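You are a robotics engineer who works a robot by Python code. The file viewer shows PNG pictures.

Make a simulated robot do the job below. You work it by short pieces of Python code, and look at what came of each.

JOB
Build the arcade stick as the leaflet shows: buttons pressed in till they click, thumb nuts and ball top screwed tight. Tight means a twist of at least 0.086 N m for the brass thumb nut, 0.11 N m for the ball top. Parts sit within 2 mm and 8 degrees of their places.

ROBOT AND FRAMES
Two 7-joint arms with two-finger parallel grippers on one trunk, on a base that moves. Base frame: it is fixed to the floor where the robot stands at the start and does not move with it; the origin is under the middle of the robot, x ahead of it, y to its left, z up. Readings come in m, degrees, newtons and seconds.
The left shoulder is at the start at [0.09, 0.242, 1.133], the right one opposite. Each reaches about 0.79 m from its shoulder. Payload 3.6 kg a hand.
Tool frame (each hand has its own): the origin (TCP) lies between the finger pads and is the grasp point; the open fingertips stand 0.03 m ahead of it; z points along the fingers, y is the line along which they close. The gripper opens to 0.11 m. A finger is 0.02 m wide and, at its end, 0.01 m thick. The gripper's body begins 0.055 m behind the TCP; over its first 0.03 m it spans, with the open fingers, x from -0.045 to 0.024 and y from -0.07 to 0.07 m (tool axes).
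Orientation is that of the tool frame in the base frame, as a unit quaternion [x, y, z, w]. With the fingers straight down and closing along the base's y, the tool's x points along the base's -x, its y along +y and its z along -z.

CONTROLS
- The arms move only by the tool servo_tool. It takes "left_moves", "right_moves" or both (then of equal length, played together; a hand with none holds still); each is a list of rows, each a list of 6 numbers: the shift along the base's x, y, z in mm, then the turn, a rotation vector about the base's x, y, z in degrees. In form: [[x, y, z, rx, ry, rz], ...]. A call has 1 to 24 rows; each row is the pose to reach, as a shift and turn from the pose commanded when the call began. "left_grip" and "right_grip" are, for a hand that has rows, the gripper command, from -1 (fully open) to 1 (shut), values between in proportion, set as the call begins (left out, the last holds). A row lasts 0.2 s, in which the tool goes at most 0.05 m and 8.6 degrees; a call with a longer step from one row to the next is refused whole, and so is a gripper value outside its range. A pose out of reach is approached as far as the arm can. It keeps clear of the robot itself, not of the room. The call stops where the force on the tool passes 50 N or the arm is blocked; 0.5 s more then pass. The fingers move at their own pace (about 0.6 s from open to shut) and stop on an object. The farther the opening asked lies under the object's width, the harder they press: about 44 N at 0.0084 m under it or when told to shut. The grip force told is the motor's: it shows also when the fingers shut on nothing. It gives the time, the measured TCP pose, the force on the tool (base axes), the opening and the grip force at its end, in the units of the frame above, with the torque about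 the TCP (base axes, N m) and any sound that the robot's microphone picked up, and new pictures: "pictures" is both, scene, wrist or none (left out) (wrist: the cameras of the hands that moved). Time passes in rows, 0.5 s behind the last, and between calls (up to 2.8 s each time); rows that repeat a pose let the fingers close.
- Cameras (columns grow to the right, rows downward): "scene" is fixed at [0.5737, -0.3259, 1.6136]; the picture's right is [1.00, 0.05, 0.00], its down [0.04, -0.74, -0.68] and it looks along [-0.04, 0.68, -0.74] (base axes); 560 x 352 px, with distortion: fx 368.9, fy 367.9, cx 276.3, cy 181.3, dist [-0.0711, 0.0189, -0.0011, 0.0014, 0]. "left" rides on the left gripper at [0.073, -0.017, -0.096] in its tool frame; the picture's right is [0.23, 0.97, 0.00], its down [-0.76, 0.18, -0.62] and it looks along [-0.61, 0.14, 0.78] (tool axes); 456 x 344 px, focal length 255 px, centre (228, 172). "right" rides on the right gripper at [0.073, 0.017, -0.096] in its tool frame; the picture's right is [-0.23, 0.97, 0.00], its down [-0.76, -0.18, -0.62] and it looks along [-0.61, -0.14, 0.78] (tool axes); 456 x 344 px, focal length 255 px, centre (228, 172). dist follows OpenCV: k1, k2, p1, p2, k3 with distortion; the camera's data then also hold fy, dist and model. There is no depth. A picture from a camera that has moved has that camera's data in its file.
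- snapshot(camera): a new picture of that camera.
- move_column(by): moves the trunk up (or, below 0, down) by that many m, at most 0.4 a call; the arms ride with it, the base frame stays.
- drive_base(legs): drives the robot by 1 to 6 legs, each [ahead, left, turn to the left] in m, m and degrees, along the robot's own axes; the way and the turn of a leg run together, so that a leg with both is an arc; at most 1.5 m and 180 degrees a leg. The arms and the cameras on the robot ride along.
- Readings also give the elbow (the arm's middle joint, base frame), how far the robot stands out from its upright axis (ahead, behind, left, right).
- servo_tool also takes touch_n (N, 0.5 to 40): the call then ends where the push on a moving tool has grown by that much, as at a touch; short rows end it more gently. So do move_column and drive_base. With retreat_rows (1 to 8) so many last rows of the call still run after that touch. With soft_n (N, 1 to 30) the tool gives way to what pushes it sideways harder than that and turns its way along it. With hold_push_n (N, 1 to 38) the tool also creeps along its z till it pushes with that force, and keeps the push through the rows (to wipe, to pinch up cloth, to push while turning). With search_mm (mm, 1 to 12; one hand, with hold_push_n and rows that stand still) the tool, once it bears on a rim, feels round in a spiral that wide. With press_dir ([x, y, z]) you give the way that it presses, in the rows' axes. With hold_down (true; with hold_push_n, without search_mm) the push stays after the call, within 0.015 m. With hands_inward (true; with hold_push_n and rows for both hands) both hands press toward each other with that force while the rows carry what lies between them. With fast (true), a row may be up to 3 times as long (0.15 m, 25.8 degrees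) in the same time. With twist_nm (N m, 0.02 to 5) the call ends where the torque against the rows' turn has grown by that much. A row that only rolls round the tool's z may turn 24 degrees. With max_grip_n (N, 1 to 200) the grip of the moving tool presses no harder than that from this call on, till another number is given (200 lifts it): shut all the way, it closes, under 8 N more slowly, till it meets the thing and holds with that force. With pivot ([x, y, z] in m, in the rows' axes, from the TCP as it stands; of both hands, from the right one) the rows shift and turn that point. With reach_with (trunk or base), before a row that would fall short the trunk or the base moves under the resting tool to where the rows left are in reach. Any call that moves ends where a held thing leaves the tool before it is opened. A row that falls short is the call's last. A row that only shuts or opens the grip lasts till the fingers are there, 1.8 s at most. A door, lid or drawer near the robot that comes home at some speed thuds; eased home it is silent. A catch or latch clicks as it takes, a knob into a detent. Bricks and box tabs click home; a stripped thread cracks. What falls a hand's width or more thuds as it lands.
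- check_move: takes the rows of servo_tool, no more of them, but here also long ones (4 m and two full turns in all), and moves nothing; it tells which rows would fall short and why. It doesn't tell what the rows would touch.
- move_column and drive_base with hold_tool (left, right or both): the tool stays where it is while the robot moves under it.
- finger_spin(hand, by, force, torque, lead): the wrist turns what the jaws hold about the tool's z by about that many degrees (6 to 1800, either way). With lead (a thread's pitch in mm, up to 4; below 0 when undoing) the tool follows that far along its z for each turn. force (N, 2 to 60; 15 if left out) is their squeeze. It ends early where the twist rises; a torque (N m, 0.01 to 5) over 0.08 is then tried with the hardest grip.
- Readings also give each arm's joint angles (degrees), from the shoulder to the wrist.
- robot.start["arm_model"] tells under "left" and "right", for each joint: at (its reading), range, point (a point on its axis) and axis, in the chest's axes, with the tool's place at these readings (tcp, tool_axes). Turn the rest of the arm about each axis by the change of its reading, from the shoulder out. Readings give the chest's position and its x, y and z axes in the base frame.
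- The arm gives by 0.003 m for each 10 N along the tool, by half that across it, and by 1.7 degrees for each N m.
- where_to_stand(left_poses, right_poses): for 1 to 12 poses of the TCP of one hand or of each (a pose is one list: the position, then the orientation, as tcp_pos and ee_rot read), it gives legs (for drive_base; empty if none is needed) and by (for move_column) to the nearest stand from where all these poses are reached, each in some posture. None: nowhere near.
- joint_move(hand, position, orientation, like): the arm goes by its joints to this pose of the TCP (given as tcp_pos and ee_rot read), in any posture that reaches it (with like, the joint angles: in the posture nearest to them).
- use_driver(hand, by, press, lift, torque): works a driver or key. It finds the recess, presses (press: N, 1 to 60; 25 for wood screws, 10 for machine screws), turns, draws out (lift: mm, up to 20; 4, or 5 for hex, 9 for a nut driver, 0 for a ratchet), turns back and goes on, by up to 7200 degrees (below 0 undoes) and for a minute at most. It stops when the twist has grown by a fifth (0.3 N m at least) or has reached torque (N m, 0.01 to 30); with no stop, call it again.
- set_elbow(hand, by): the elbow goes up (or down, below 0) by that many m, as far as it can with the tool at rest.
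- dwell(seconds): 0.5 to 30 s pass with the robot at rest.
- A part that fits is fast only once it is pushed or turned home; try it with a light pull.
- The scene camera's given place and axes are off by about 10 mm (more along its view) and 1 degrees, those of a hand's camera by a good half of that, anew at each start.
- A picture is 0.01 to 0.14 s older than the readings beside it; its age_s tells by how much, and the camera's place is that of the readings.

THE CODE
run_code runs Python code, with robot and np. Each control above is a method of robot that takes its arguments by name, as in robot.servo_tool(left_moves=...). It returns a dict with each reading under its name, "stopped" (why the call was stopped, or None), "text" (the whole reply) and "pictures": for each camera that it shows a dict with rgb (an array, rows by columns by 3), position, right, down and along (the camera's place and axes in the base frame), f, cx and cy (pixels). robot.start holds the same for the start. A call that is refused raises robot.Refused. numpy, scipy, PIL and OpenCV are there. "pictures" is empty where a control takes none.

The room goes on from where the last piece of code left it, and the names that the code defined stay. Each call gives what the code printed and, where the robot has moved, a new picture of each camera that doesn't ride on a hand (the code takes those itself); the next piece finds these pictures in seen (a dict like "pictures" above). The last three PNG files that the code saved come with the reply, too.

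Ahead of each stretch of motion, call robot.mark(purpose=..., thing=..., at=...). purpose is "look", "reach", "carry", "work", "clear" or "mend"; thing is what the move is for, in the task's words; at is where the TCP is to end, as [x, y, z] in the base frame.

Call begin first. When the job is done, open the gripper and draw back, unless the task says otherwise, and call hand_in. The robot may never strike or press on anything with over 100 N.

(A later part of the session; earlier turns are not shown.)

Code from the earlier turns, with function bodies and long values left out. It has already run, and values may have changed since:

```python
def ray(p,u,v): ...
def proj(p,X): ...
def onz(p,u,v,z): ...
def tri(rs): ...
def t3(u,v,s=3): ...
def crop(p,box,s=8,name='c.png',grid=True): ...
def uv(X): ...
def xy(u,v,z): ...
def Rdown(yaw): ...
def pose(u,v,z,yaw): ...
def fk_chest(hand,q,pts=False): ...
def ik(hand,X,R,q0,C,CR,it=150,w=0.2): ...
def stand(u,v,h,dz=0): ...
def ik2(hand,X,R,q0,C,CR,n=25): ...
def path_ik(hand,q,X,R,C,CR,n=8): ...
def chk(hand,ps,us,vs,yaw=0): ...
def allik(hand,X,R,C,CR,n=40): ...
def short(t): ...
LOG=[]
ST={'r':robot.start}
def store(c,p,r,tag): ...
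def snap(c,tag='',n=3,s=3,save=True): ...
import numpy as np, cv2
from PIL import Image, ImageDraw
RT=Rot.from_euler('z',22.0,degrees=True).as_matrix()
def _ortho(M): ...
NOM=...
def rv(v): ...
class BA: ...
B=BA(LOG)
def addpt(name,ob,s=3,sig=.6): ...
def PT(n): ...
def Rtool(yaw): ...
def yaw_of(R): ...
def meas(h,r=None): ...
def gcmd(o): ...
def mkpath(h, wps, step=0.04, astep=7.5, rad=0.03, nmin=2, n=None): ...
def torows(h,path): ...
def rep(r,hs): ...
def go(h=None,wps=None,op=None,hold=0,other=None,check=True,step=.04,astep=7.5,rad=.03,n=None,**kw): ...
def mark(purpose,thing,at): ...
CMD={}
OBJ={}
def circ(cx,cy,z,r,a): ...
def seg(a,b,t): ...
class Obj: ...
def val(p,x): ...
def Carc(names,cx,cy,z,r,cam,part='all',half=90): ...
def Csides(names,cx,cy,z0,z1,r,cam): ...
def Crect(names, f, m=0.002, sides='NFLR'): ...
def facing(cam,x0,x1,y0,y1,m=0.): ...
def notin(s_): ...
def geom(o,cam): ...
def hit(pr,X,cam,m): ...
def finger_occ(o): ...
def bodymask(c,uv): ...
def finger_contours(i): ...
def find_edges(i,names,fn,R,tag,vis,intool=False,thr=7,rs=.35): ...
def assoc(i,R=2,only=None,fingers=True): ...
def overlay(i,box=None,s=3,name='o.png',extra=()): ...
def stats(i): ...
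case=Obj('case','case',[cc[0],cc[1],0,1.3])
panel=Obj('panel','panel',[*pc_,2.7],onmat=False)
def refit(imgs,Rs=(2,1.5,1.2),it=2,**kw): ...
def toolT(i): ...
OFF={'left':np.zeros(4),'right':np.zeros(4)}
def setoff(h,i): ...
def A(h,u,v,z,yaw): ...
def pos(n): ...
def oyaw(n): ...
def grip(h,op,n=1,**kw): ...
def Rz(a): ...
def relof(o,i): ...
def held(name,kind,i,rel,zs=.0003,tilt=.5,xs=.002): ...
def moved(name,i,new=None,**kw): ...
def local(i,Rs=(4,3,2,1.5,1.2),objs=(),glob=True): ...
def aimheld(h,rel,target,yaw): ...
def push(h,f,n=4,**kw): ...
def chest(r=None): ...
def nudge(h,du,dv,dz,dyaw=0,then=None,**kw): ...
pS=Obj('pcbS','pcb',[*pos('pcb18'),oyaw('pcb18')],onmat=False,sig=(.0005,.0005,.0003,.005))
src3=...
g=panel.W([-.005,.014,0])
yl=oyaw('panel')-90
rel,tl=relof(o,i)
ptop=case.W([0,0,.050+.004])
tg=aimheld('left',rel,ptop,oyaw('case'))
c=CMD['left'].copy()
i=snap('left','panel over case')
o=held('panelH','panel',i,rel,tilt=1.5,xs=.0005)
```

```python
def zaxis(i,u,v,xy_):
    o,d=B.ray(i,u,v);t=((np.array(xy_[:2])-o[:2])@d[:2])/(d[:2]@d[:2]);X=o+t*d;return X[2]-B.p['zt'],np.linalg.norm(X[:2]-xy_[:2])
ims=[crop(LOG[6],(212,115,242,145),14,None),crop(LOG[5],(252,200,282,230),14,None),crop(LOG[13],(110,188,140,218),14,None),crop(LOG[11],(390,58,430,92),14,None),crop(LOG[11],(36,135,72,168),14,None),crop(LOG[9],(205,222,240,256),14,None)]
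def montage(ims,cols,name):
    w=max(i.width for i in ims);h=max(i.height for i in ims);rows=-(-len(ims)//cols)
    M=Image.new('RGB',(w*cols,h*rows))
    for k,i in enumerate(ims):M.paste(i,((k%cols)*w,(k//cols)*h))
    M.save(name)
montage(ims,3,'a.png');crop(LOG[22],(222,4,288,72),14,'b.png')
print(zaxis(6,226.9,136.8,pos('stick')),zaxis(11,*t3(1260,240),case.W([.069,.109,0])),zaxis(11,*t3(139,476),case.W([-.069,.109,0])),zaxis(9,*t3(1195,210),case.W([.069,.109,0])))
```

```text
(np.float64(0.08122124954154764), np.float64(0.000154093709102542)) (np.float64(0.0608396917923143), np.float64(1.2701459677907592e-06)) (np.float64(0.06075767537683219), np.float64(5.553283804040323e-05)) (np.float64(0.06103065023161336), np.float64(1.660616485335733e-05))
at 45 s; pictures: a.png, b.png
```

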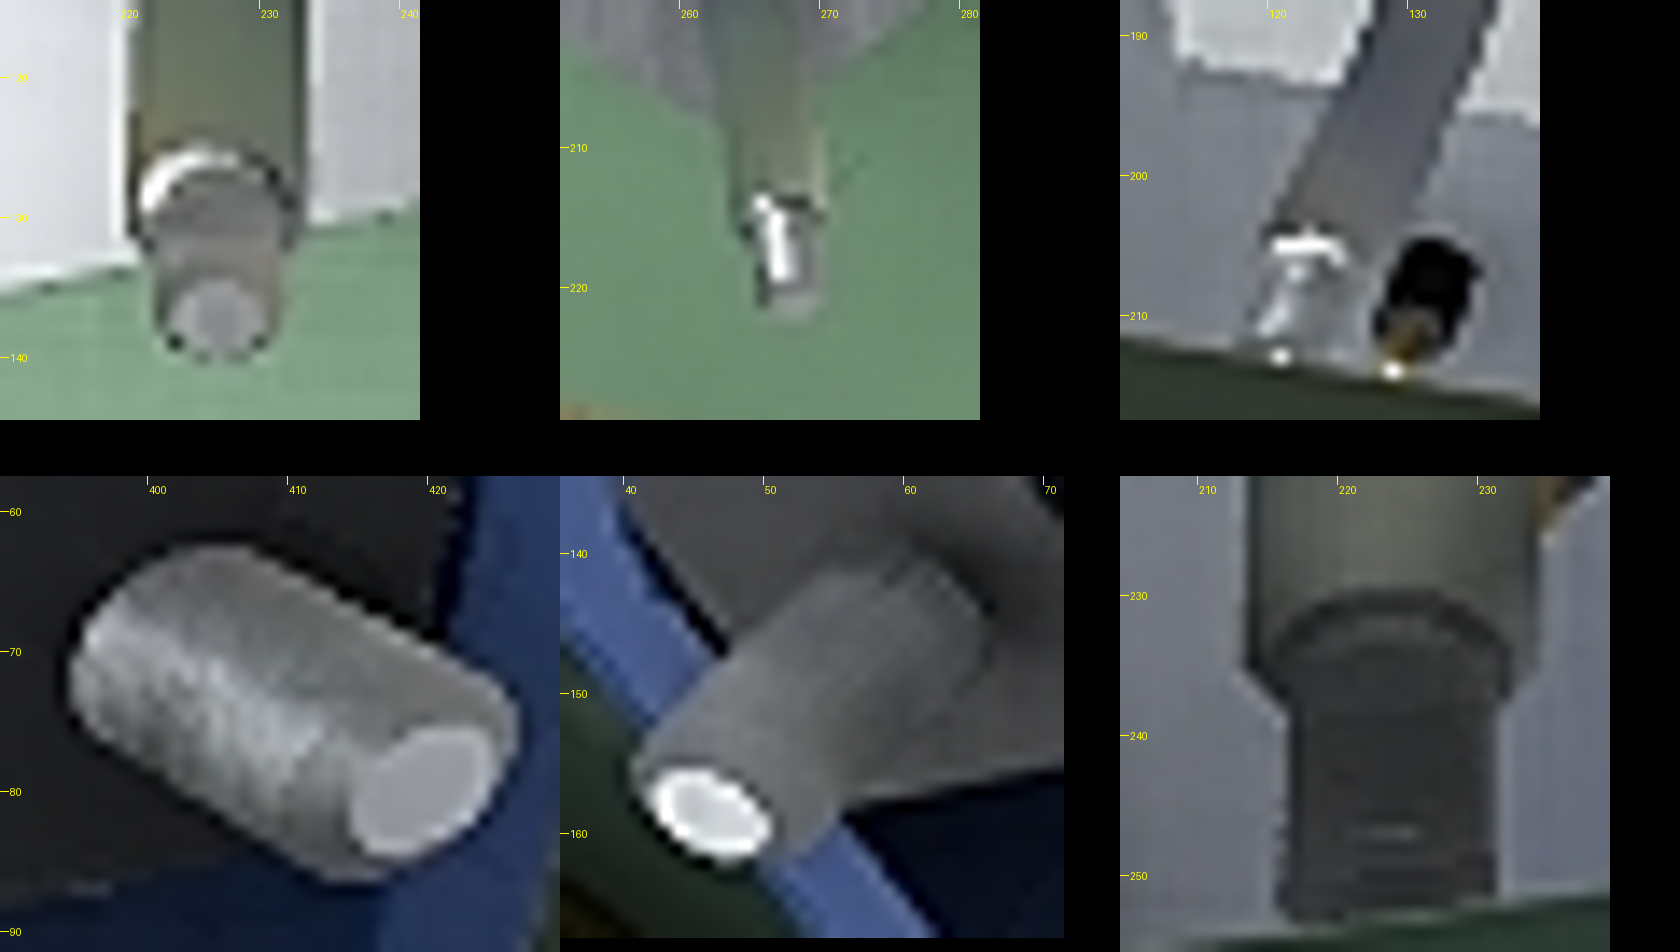

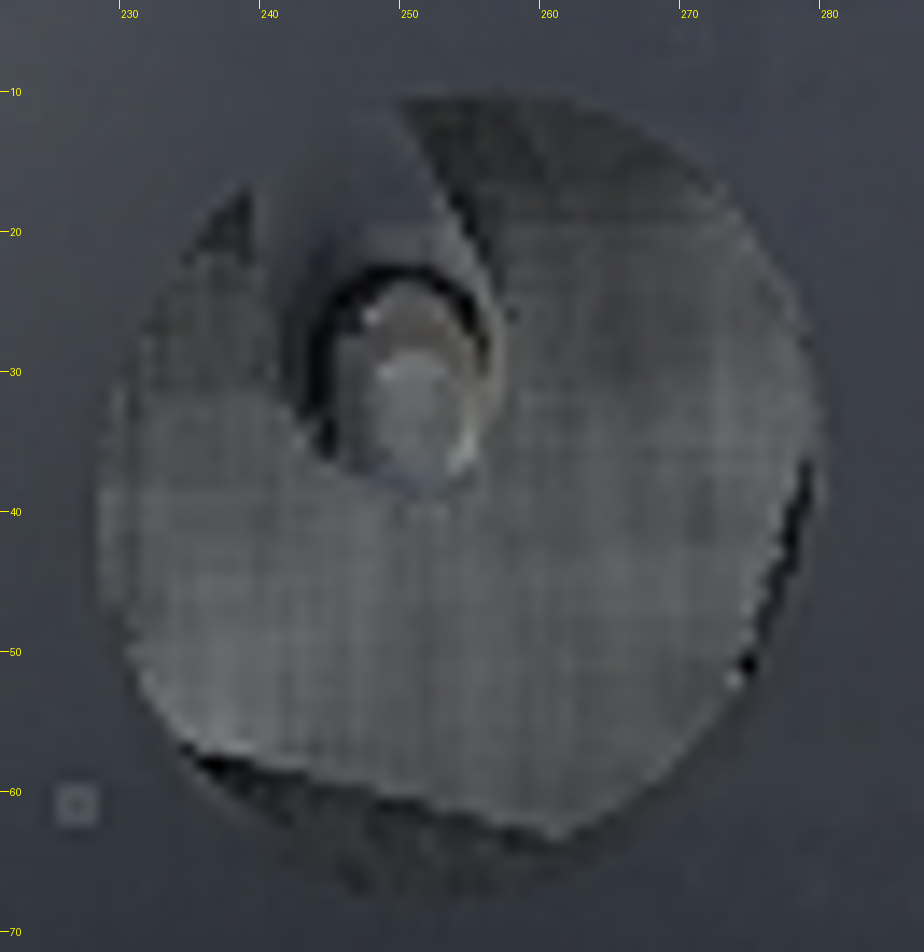

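```python
B.add('sd_h',.061,0);B.add('sk_h2',.081,.0005);B.add('sk_h1',.0715,0);B.add('sk_r2',.003,.0003);B.add('sk_r3',.0018,.0003);B.add('sd_r3',.0017,.0003);B.add('sd_r',.0025,.0003)
_s=src3.replace("O=[('pl',[-a,-b,-p['pn_t']],[a,b,0])]\n    elif k=='pcb'","O=[('pl',[-a,-b,-.003],[a,b,0],[(p[f'h{hn}_x'],p[f'h{hn}_y'],p['h_rw' if hn[0]=='w' else 'h_rs' if hn=='st' else 'h_r']) for hn in HOLES]+[(sx_*.069,sy_*.109,.0036) for sx_ in(1,-1) for sy_ in(1,-1)])]\n    elif k=='pcb'")
_s=_s.replace("        return np.maximum(np.minimum(t1,t2).max(1),0)<np.minimum(np.maximum(t1,t2).min(1),1)","""        h_=np.maximum(np.minimum(t1,t2).max(1),0)<np.minimum(np.maximum(t1,t2).min(1),1)
        if len(pr)>3:
            qa=X[:,:2]+D[:,:2]*np.maximum(t1[:,2:],0);qb=X[:,:2]+D[:,:2]*np.maximum(t2[:,2:],0)
            for x,y,r in pr[3]: h_&=~((np.linalg.norm(qa-[x,y],axis=1)<r-.001)&(np.linalg.norm(qb-[x,y],axis=1)<r-.001))
        return h_""")
_s=_s.replace("C+=Csides(['sk_r2'],0,0,p['sk_h1']+.001,p['sk_h2']-.002,'sk_r2',cam)","C+=Csides(['sk_r2'],0,0,p['sk_h1']+.002,p['sk_h2']-.002,'sk_r2',cam)+([Carc(['sk_r3','sk_h2'],0,0,'sk_h2','sk_r3',cam)] if np.linalg.norm(cam)<.3 else [])")
_s=_s.replace("                if not getattr(o,'nutted',False):\n","                if not getattr(o,'nutted',False) and np.linalg.norm(cam-c-[0,0,.06])<.2:\n                    C.append(Carc(['sd_a','sd_b','sd_r3'],lambda p,sx_=sx_:sx_*p['sd_a'],lambda p,sy_=sy_:sy_*p['sd_b'],p['sd_h'],'sd_r3',cam))\n")
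_s=_s.replace("(.0012 if pr[0]!='pl' else -.0002)","(.0012 if pr[0]!='pl' else .0003)")
src3=_s;exec(src3.replace("OBJ={}\n","",1))
def armmask(i,r=None):
    r=r or ST['r'];d=LOG[i];B.img(i);C,CR=chest(r);H,W=d['rgb'].shape[:2];m=np.zeros((H,W),np.uint8);cam=B.cam(i)
    def ball_(X,rad):
        z=((X-cam[0])@cam[1])[2]
        if z>.05:
            u,v=B.pj(i,X)[0]
            if abs(u)<3000 and abs(v)<3000:cv2.circle(m,(int(u),int(v)),int(rad*d['f']/z*1.1)+1,1,-1)
    for h in('left','right'):
        if d['cam']==h:continue
        x,R,Ps,_=fk_chest(h,r[h+'_joint angles'],True);Ps=(Ps@CR.T+C)@RT;t,_,R=meas(h,r)
        ch=[Ps[1],Ps[3],Ps[4],Ps[5],Ps[6],t-R[:,2]*.11]
        for a,b in zip(ch,ch[1:]):
            for s in np.linspace(0,1,12):ball_(a+(b-a)*s,.055)
        for y in np.linspace(-.05,.05,5):
            for x in(-.025,0):
                for z in(-.075,-.1):ball_(t+R@[x,y,z],.03)
        ball_(t+R@NOM[h][0],.03)
        for s in(1,-1):
            for z in np.linspace(-.05,.025,8):ball_(t+R@[0,s*(r[h+'_opening']/2+.007),z],.014)
    d['mask']=m>0
refit([5,6,8,9,10,11,13,22],(1.5,1.2));B.show('sk_','sd_','stickS');setoff('left',22)
rel=relof(OBJ['panelH'],22)[0]
OFF['left'][:2]*=.5
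ptop=case.W([0,0,.0675]);tg=aimheld('left',rel,ptop,oyaw('case'));print(tg)
go('left',[tg],step=.013)
i=snap('left','panel over studs');j=snap('scene','panel over studs',n=6,save=False);armmask(j)
o=held('panelI','panel',i,rel,tilt=.5,xs=.0002,zs=.0002);o.imgs={i,j}
local(i,objs=['panelI'],Rs=(3,2,1.5),glob=False);refit([i,j],(1.5,1.2));stats(j);print(relof(o,i));setoff('left',i);B.show('panelI')
print('panel in case frame',case.L(o.T()[0]),oyaw('panelI')-oyaw('case'))
overlay(i,name='a.png');overlay(j,(190,130,310,255),9,name='b.png')
```

```text
sk_a=25.88(0.03) sk_b=25.81(0.04) sk_h=29.72(0.15) sk_r=4.39(0.02) sk_h1=71.50(0.00) sk_r2=0.17(0.00) sk_h2=81.45(0.23) sd_a=69.03(0.05) sd_b=108.92(0.06) sd_h=61.00(0.00) sd_r=2.47(0.01) stickS_u=519.25(0.20) stickS_v=163.85(0.35) stickS_z=858.67(0.42) stickS_yaw=1.33(0.25) stickS_r0=0.00(0.00) stickS_r1=0.00(0.00) sk_z=1.40(0.19) sk_r3=1.82(0.05) sd_r3=1.53(0.02)
tool [  0.519    0.1103   0.9909 -88.7616] off [-0.001   0.0012 -0.0011 -0.4131]
[  0.521    0.1081   0.9398 -88.2479]
left: meas [0.521  0.1089 0.9382] yaw -88.6 tilt [-0.1 -0.1] cmd [  0.521    0.1081   0.9398 -88.2479] F [-1.   0.2 -2.1] M [-0.01 -0.04 -0.02] open 0.0138 gf 44.2 q [ 112   24 -101  124  123  -94   38]
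 t 47.0 stopped: None | left joints allow a turn about the tool's z of: [250.0, -190.0]
pic 23 left panel over studs
pic 24 scene panel over studs
23 {'stickS': (76, 0.32), 'panelI': (707, 0.09)}
i23_t0=-0.03(0.13) i23_r0=0.05(0.09) i23_t1=-0.08(0.11) i23_r1=-0.10(0.08) i23_t2=-1.34(0.53) i23_r2=0.00(0.10) panelI_u=525.95(0.15) panelI_v=94.03(0.11) panelI_z=917.94(0.54) panelI_yaw=1.33(0.10) panelI_r0=-0.17(0.11) panelI_r1=-0.25(0.10)
24 {'white1': (22, 0.11), 'white2': (23, 0.11), 'ball': (14, 0.19), 'sleeve': (16, 0.22), 'case': (102, 0.14), 'pcbS': (8, 0.77), 'panelI': (241, 0.15)}
(array([ 0.0141,  0.005 , -0.019 , 89.933 ]), array([-0.1748, -0.2507]))
tool [  0.5206   0.1086   0.9381 -88.6347] off [-0.0004  0.0004 -0.0017 -0.3868]
panelI_u=525.88(0.21) panelI_v=94.55(0.26) panelI_z=919.06(0.33) panelI_yaw=1.30(0.08) panelI_r0=-0.20(0.11) panelI_r1=-0.26(0.10)
panel in case frame [ 0.0001 -0.0001  0.0669] -0.027032274342633666
at 47 s; pictures: scene, left_23.png, a.png, b.png
```

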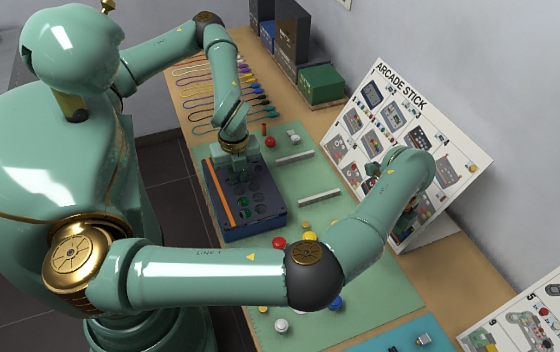

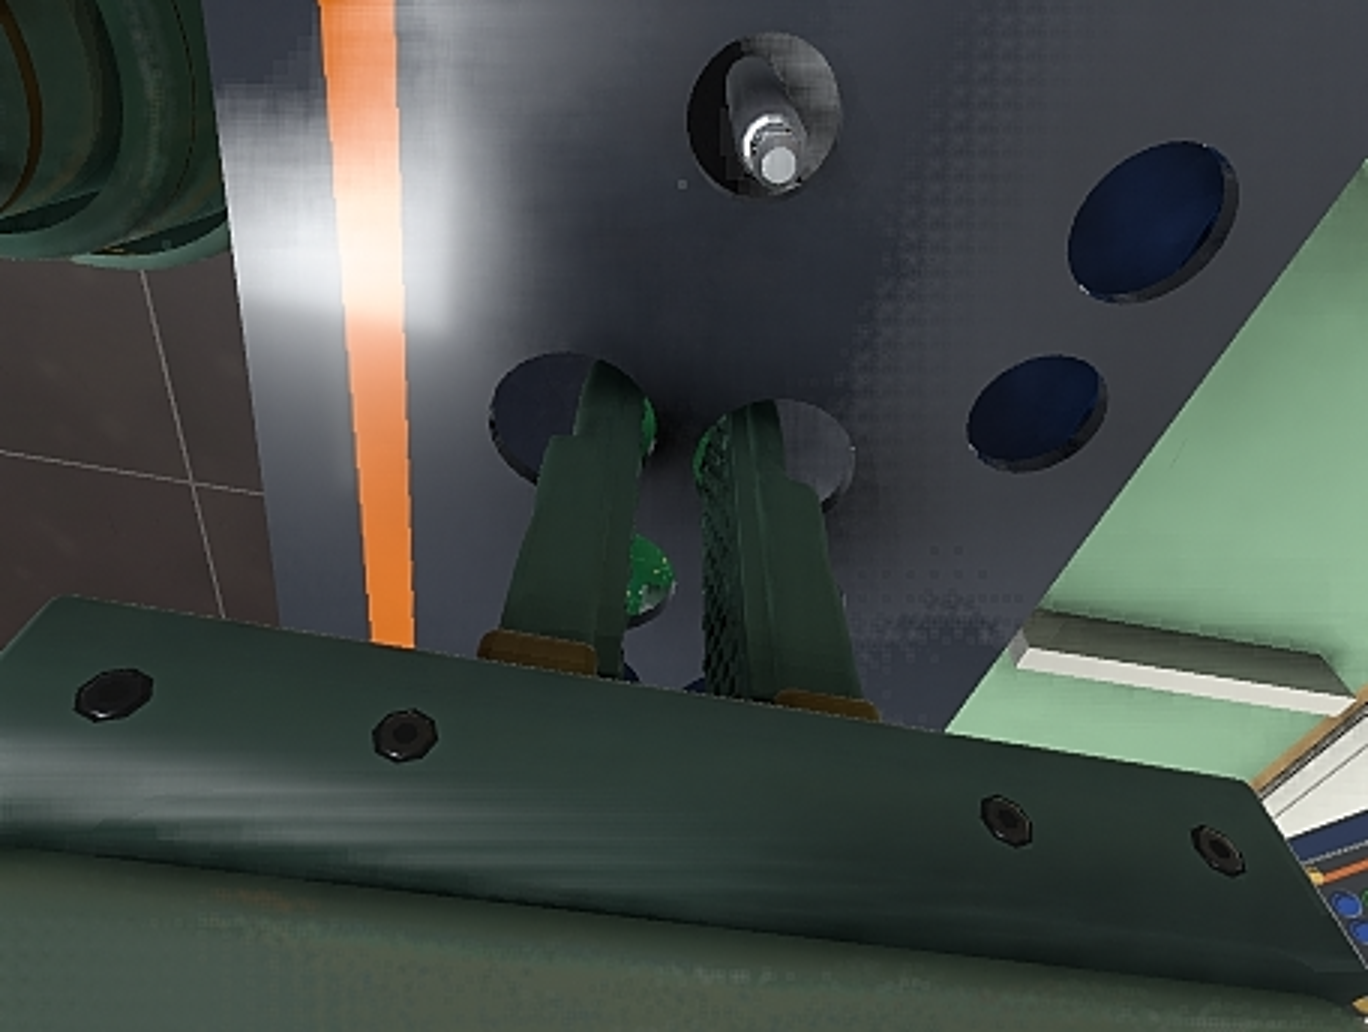

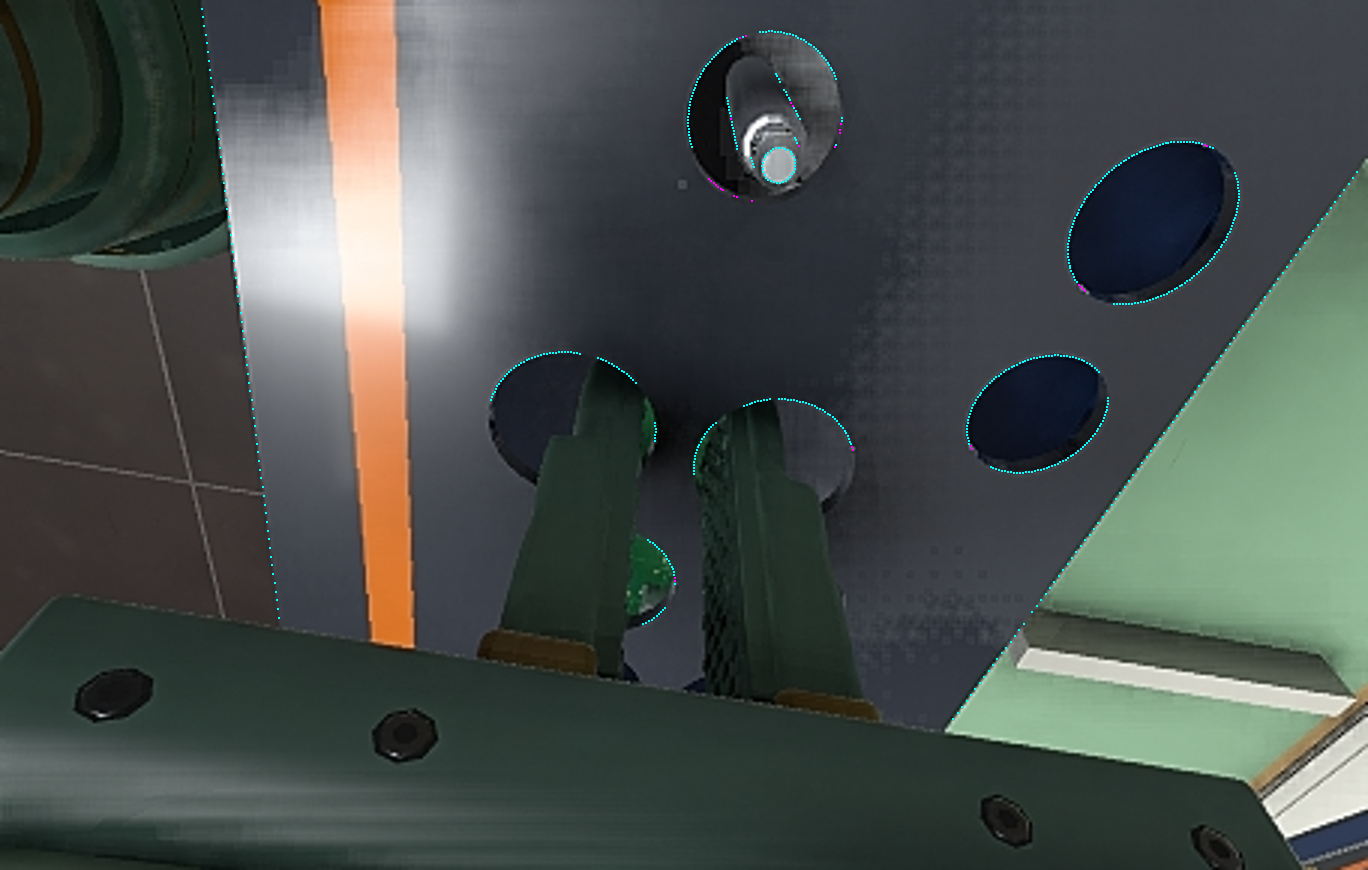

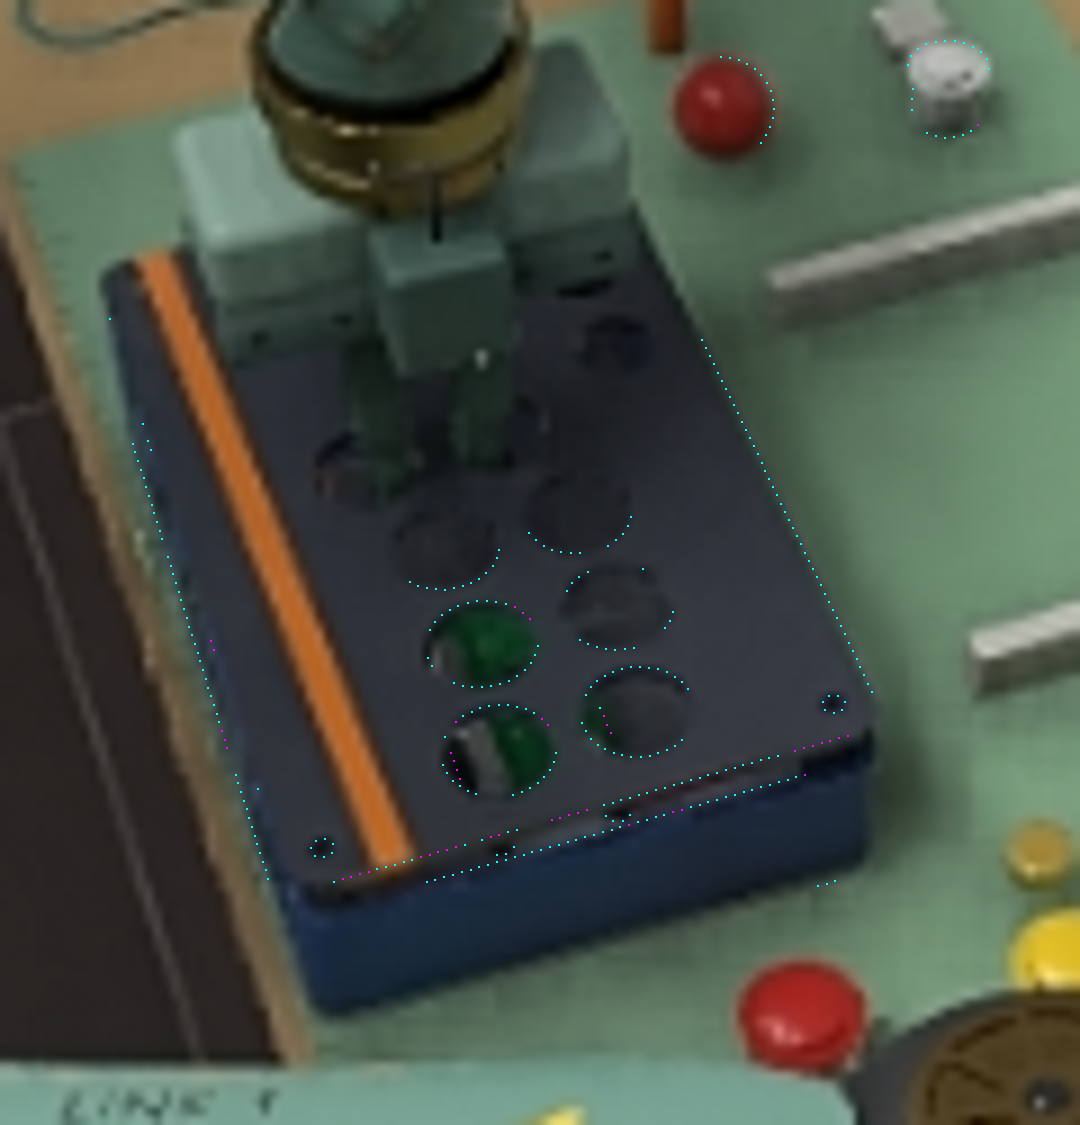

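```python
nudge('left',-.0001,.0002,-.001,0,then=-.016,st=.003,touch_n=7)
i=snap('left','panel down');j=snap('scene','panel down',n=6,save=False);armmask(j)
o=held('panelJ','panel',i,rel,tilt=1,xs=.0003,zs=.0003);o.imgs={i,j}
local(i,objs=['panelJ'],Rs=(3,2,1.5),glob=False);refit([i,j],(1.5,1.2));stats(j);print(relof(o,i));setoff('left',i);B.show('panelJ')
print('panel in case frame',case.L(o.T()[0]),oyaw('panelJ')-oyaw('case'))
crop(LOG[j],(190,130,310,255),9,name='b.png')
```

```text
left: meas [0.5197 0.1094 0.9259] yaw -88.7 tilt [-0.2  0.1] cmd [  0.5209   0.1083   0.9276 -88.2479] F [ 0.2  0.6 -1. ] M [0.04 0.   0.02] open 0.0138 gf 43.9 q [ 110   24 -102  123  120  -94   38]
 t 49.1 stopped: stopped in row 7 (left hand): the force on the tool changed by as much as was asked; the commanded pose now lies on the row's line, as far along as the tool got | left joints allow a turn about the tool's z of: [250.0, -190.0] | stopped in row 7 (left hand): the force on the tool changed by as much as was asked; the commanded pose now lies on the row's line, as far along as the tool got
pic 25 left panel down
pic 26 scene panel down
25 {'case': (32, 0.21), 'stickS': (50, 0.53), 'panelJ': (670, 0.09)}
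i25_t0=-0.42(0.13) i25_r0=0.14(0.09) i25_t1=0.09(0.10) i25_r1=-0.07(0.07) i25_t2=0.37(0.38) i25_r2=-0.03(0.09) panelJ_u=525.11(0.16) panelJ_v=94.15(0.12) panelJ_z=907.22(0.38) panelJ_yaw=1.23(0.10) panelJ_r0=0.11(0.11) panelJ_r1=-0.09(0.09)
26 {'white1': (22, 0.09), 'white2': (24, 0.1), 'ball': (17, 0.2), 'sleeve': (24, 0.23), 'case': (44, 0.09), 'pcbS': (10, 0.28), 'panelJ': (212, 0.2)}
(array([ 0.0141,  0.005 , -0.0191, 90.0197]), array([ 0.0029, -0.1839]))
tool [  0.5201   0.108    0.9263 -88.5906] off [-0.0008 -0.0003 -0.0013 -0.3427]
panelJ_u=525.35(0.20) panelJ_v=94.09(0.24) panelJ_z=907.20(0.29) panelJ_yaw=1.43(0.08) panelJ_r0=0.17(0.11) panelJ_r1=-0.09(0.09)
panel in case frame [-0.0004 -0.0005  0.0551] 0.10525711764804613
at 49 s; pictures: scene, left_25.png, b.png
```

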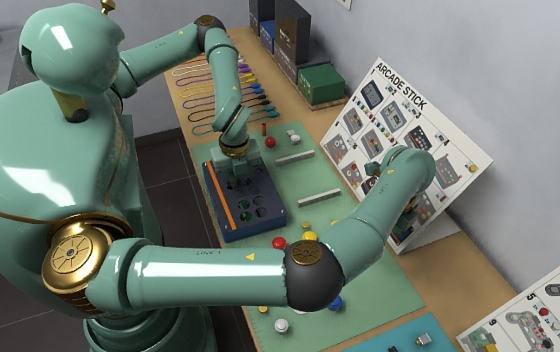

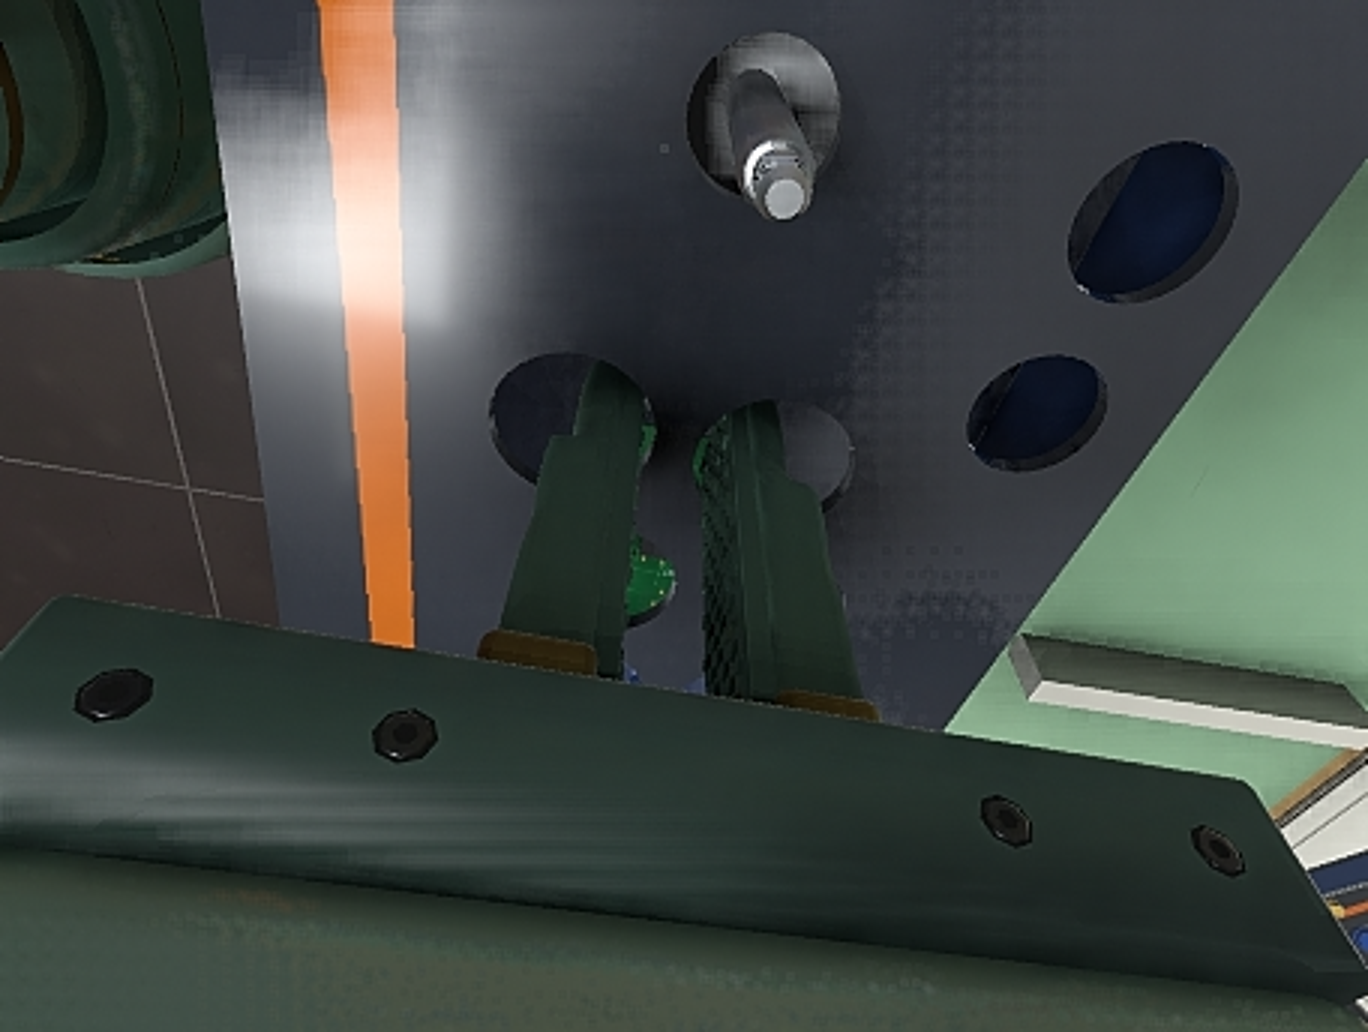

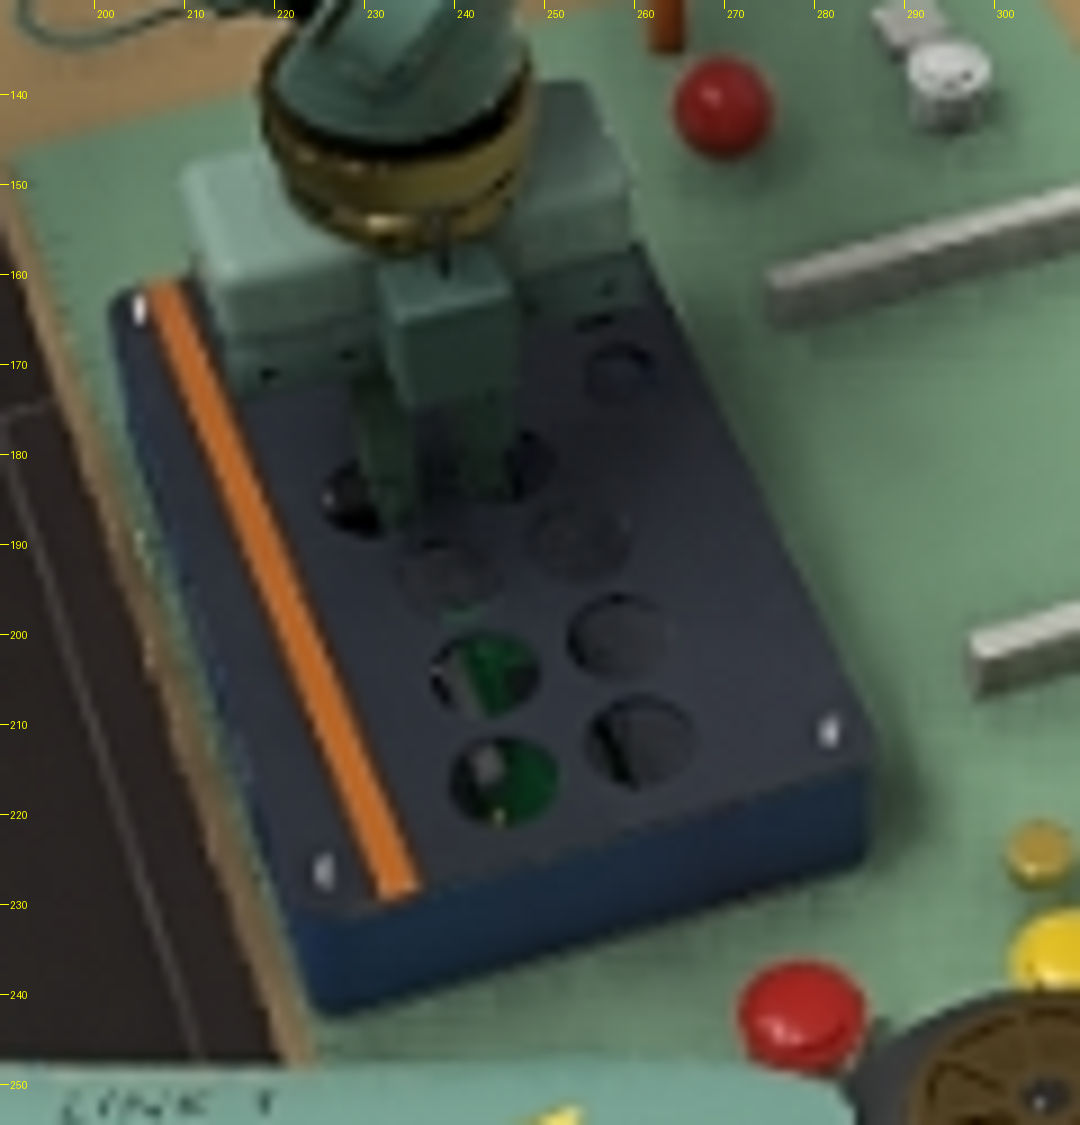

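```python
mark('clear','panel',(.56,.40,1.0))
grip('left',.026)
c=CMD['left'].copy()
go('left',[(c[0],c[1],1.0,c[3]),(.56,.40,1.0,c[3])],rad=.035)
case.covered=True
pn=Obj('panelS','panel',[*case.W([0,0,.054]),oyaw('case')],onmat=False,sig=(.0006,.0006,.001,.004));pn.first=len(LOG);pn.seated=True
OBJ['stickS'].covered=True;OBJ['pcbS'].last=len(LOG)-1
j=snap('scene','panel on',n=6,save=False);armmask(j);refit([j],(1.5,1.2));stats(j);B.show('panelS','case_');print(case.L(pos('panelS')))
overlay(j,(190,130,310,255),9,name='b.png')
zt=B.p['zt'];bl=B.onz(0,*t3(962,424),zt);br=B.onz(0,*t3(1194,765),zt);print(bl,br)
ax=(bl-br)/np.linalg.norm(bl-br)
for q,b0 in(((1136,172),bl),((1481,482),br)):
    o_,d_=B.ray(0,*t3(*q));t=((b0-o_)@ax)/(d_@ax);print(o_+t*d_)
crop(LOG[12],(205,78,250,125),20,'a.png')
```

```text
left: meas [0.5211 0.107  0.9243] yaw -88.7 tilt [-0.2  0.1] cmd [  0.5209   0.1083   0.9276 -88.2479] F [-0.2  0.8  0.4] M [ 0.    0.   -0.01] open 0.0259 gf 0.1 q [ 110   24 -102  123  120  -94   38]
 t 49.8 stopped: None | left joints allow a turn about the tool's z of: [250.0, -190.0]
left: meas [0.5592 0.402  0.9964] yaw -88.6 tilt [-0.1 -0.2] cmd [  0.56     0.4      1.     -88.2479] F [-0.7  0.1 -0.8] M [-0.03 -0.01  0.02] open 0.0259 gf 0.0 q [ 119   76  -99  122  137 -116   -4]
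 t 52.3 stopped: None | left joints allow a turn about the tool's z of: [200.0, -180.0]
pic 27 scene panel on
27 {'green1': (22, 0.17), 'white1': (27, 0.12), 'white2': (25, 0.1), 'ball': (34, 0.14), 'sleeve': (34, 0.15), 'case': (45, 0.11), 'stickS': (7, 0.16), 'panelS': (380, 0.16)}
case_u=525.72(0.16) case_v=94.61(0.18) case_z=0.00(0.00) case_yaw=1.32(0.03) case_r0=0.00(0.00) case_r1=0.00(0.00) panelS_u=526.05(0.24) panelS_v=94.46(0.46) panelS_z=906.21(0.57) panelS_yaw=1.40(0.12) panelS_r0=0.00(0.00) panelS_r1=0.00(0.00)
[ 0.0003 -0.0002  0.0541]
[0.8125 0.2469 0.8521] [ 0.828  -0.1821  0.8521]
[0.9583 0.2522 1.1081]
[ 0.9706 -0.1769  1.1157]
at 52 s; pictures: scene, b.png, a.png
```

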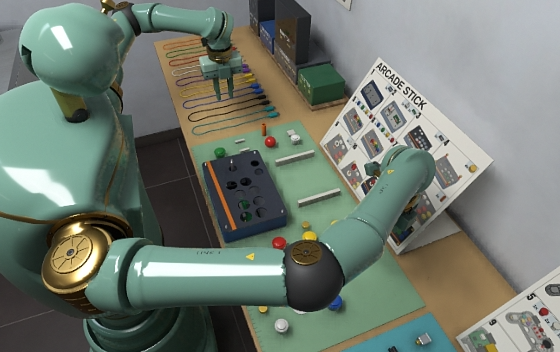

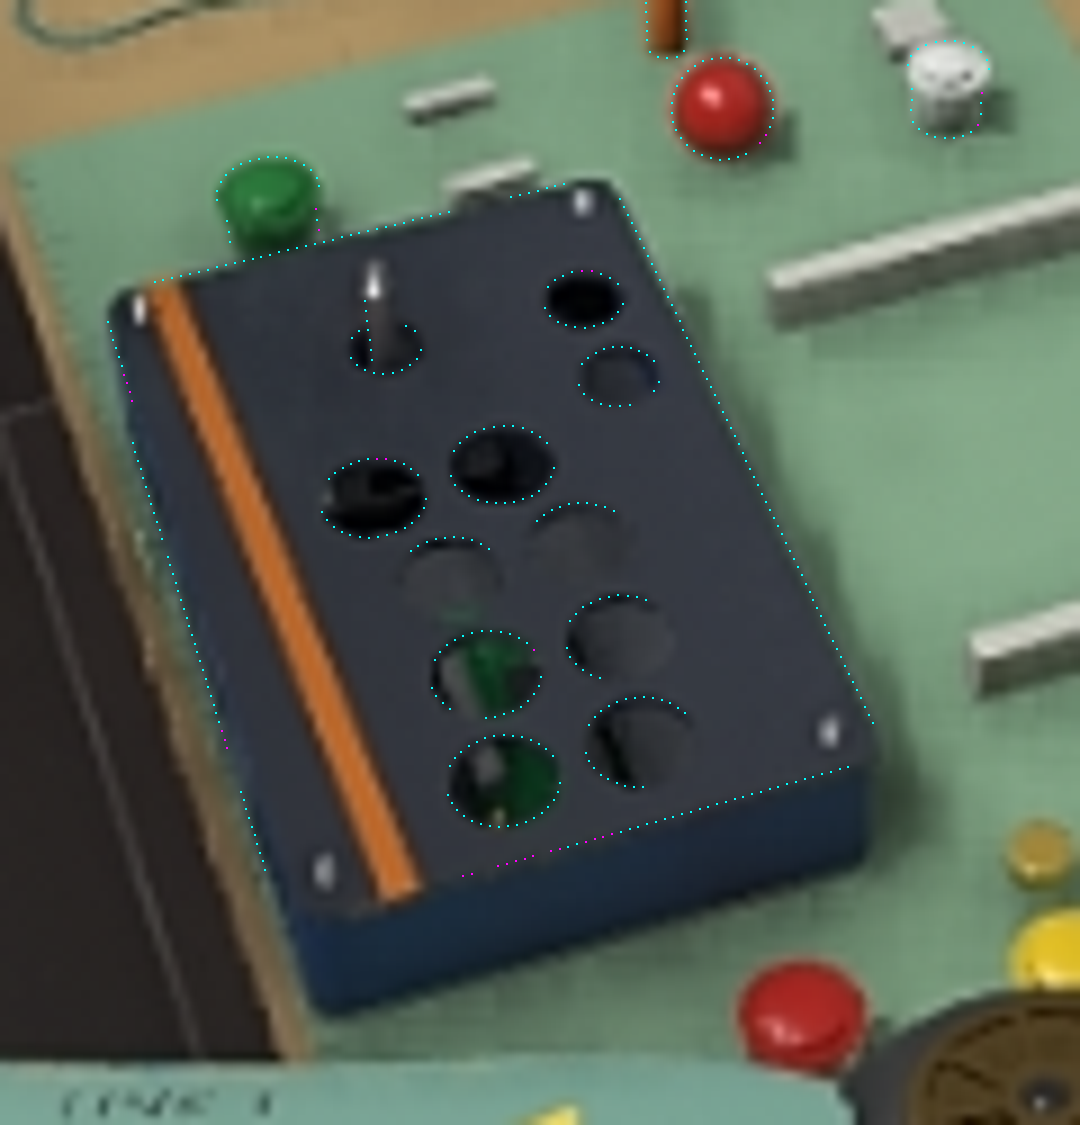

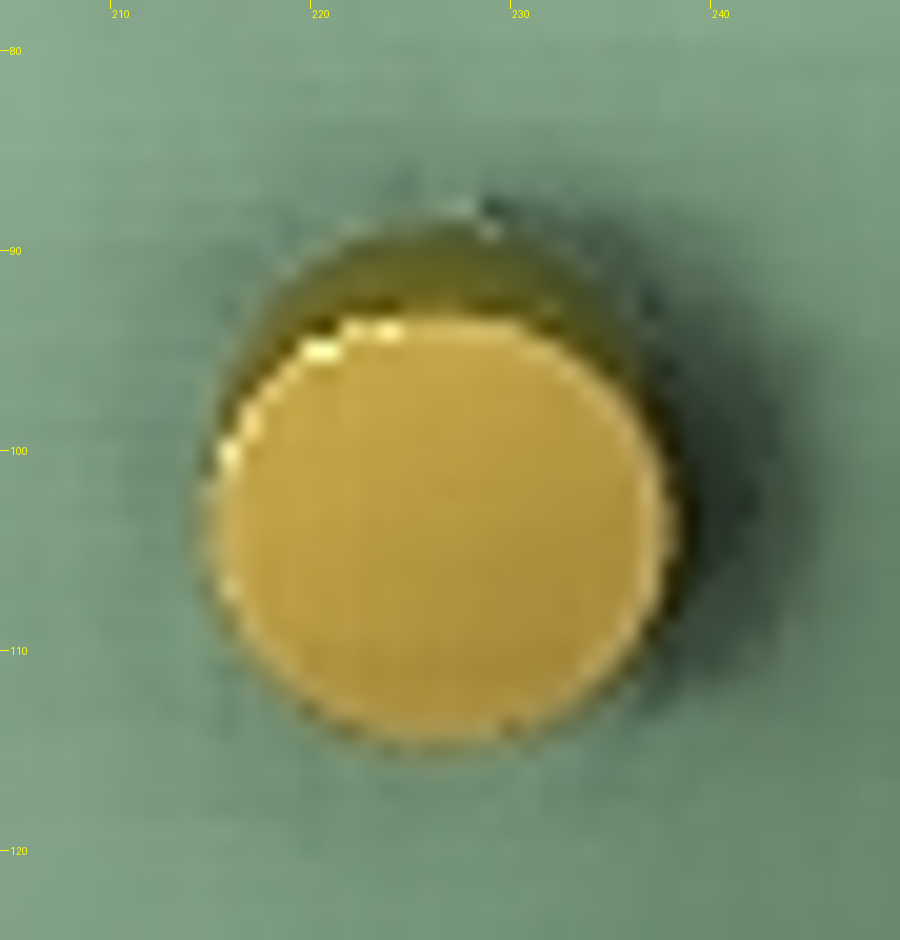

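```python
setoff('right',12);n_=pos('nutD');print(n_)
tg=A('right',n_[0],n_[1],n_[2]+.033,-70)
mark('reach','thumb nut',tg)
go('right',[tg],op=.032,step=.022)
grip('right',0,max_grip_n=25)
i=snap('right','nutD gripped');LOG[i]['free']=False
o=moved('nutD',i,'nutDG',sig=(.002,.002,0,0));o.last=i
local(i,objs=['nutDG']);rel,tl=relof(o,i);print(rel,tl);setoff('right',i)
overlay(i,(170,90,290,190),10,name='a.png')
```

```text
tool [  0.7746  -0.1659   0.956  -69.8665] off [-0.0008 -0.0001 -0.004   0.1335]
[ 0.7752 -0.1657  0.8521]
right: meas [ 0.7752 -0.1658  0.8859] yaw -69.8 tilt [-0.1 -0.2] cmd [  0.776   -0.1656   0.8891 -70.1335] F [ 0.1 -0.1  0.9] M [-0.01  0.    0.01] open 0.0314 gf 0.0 q [ 102   27 -104   64 -112   94 -102]
 t 53.8 stopped: None | right joints allow a turn about the tool's z of: [290.0, -70.0]
right: meas [ 0.7753 -0.1654  0.8862] yaw -69.9 tilt [-0.1 -0.2] cmd [  0.776   -0.1656   0.8891 -70.1335] F [ 0.5 -0.3  0. ] M [ 0.01  0.02 -0.03] open 0.0171 gf 26.1 q [ 102   27 -104   64 -112   94 -102]
 t 55.2 stopped: None | right joints allow a turn about the tool's z of: [290.0, -70.0]
pic 28 right nutD gripped
28 {'blue2': (85, 0.31), 'red2': (22, 0.14), 'nutDG': (49, 0.35)}
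nutDG_u=773.88(0.34) nutDG_v=-166.18(0.35) nutDG_z=0.00(0.00) nutDG_yaw=0.00(0.00) nutDG_r0=0.00(0.00) nutDG_r1=0.00(0.00) i28_t0=-1.21(0.32) i28_r0=-0.03(0.08) i28_t1=-0.06(0.32) i28_r1=0.11(0.09) i28_t2=0.51(0.35) i28_r2=0.06(0.07)
[ 0.0004 -0.0004 -0.0333 69.8253] [ 0.1388 -0.2979]
tool [  0.7743  -0.1655   0.8854 -69.8262] off [-0.0018  0.     -0.0037  0.3074]
at 55 s; pictures: scene, right_28.png, a.png
```

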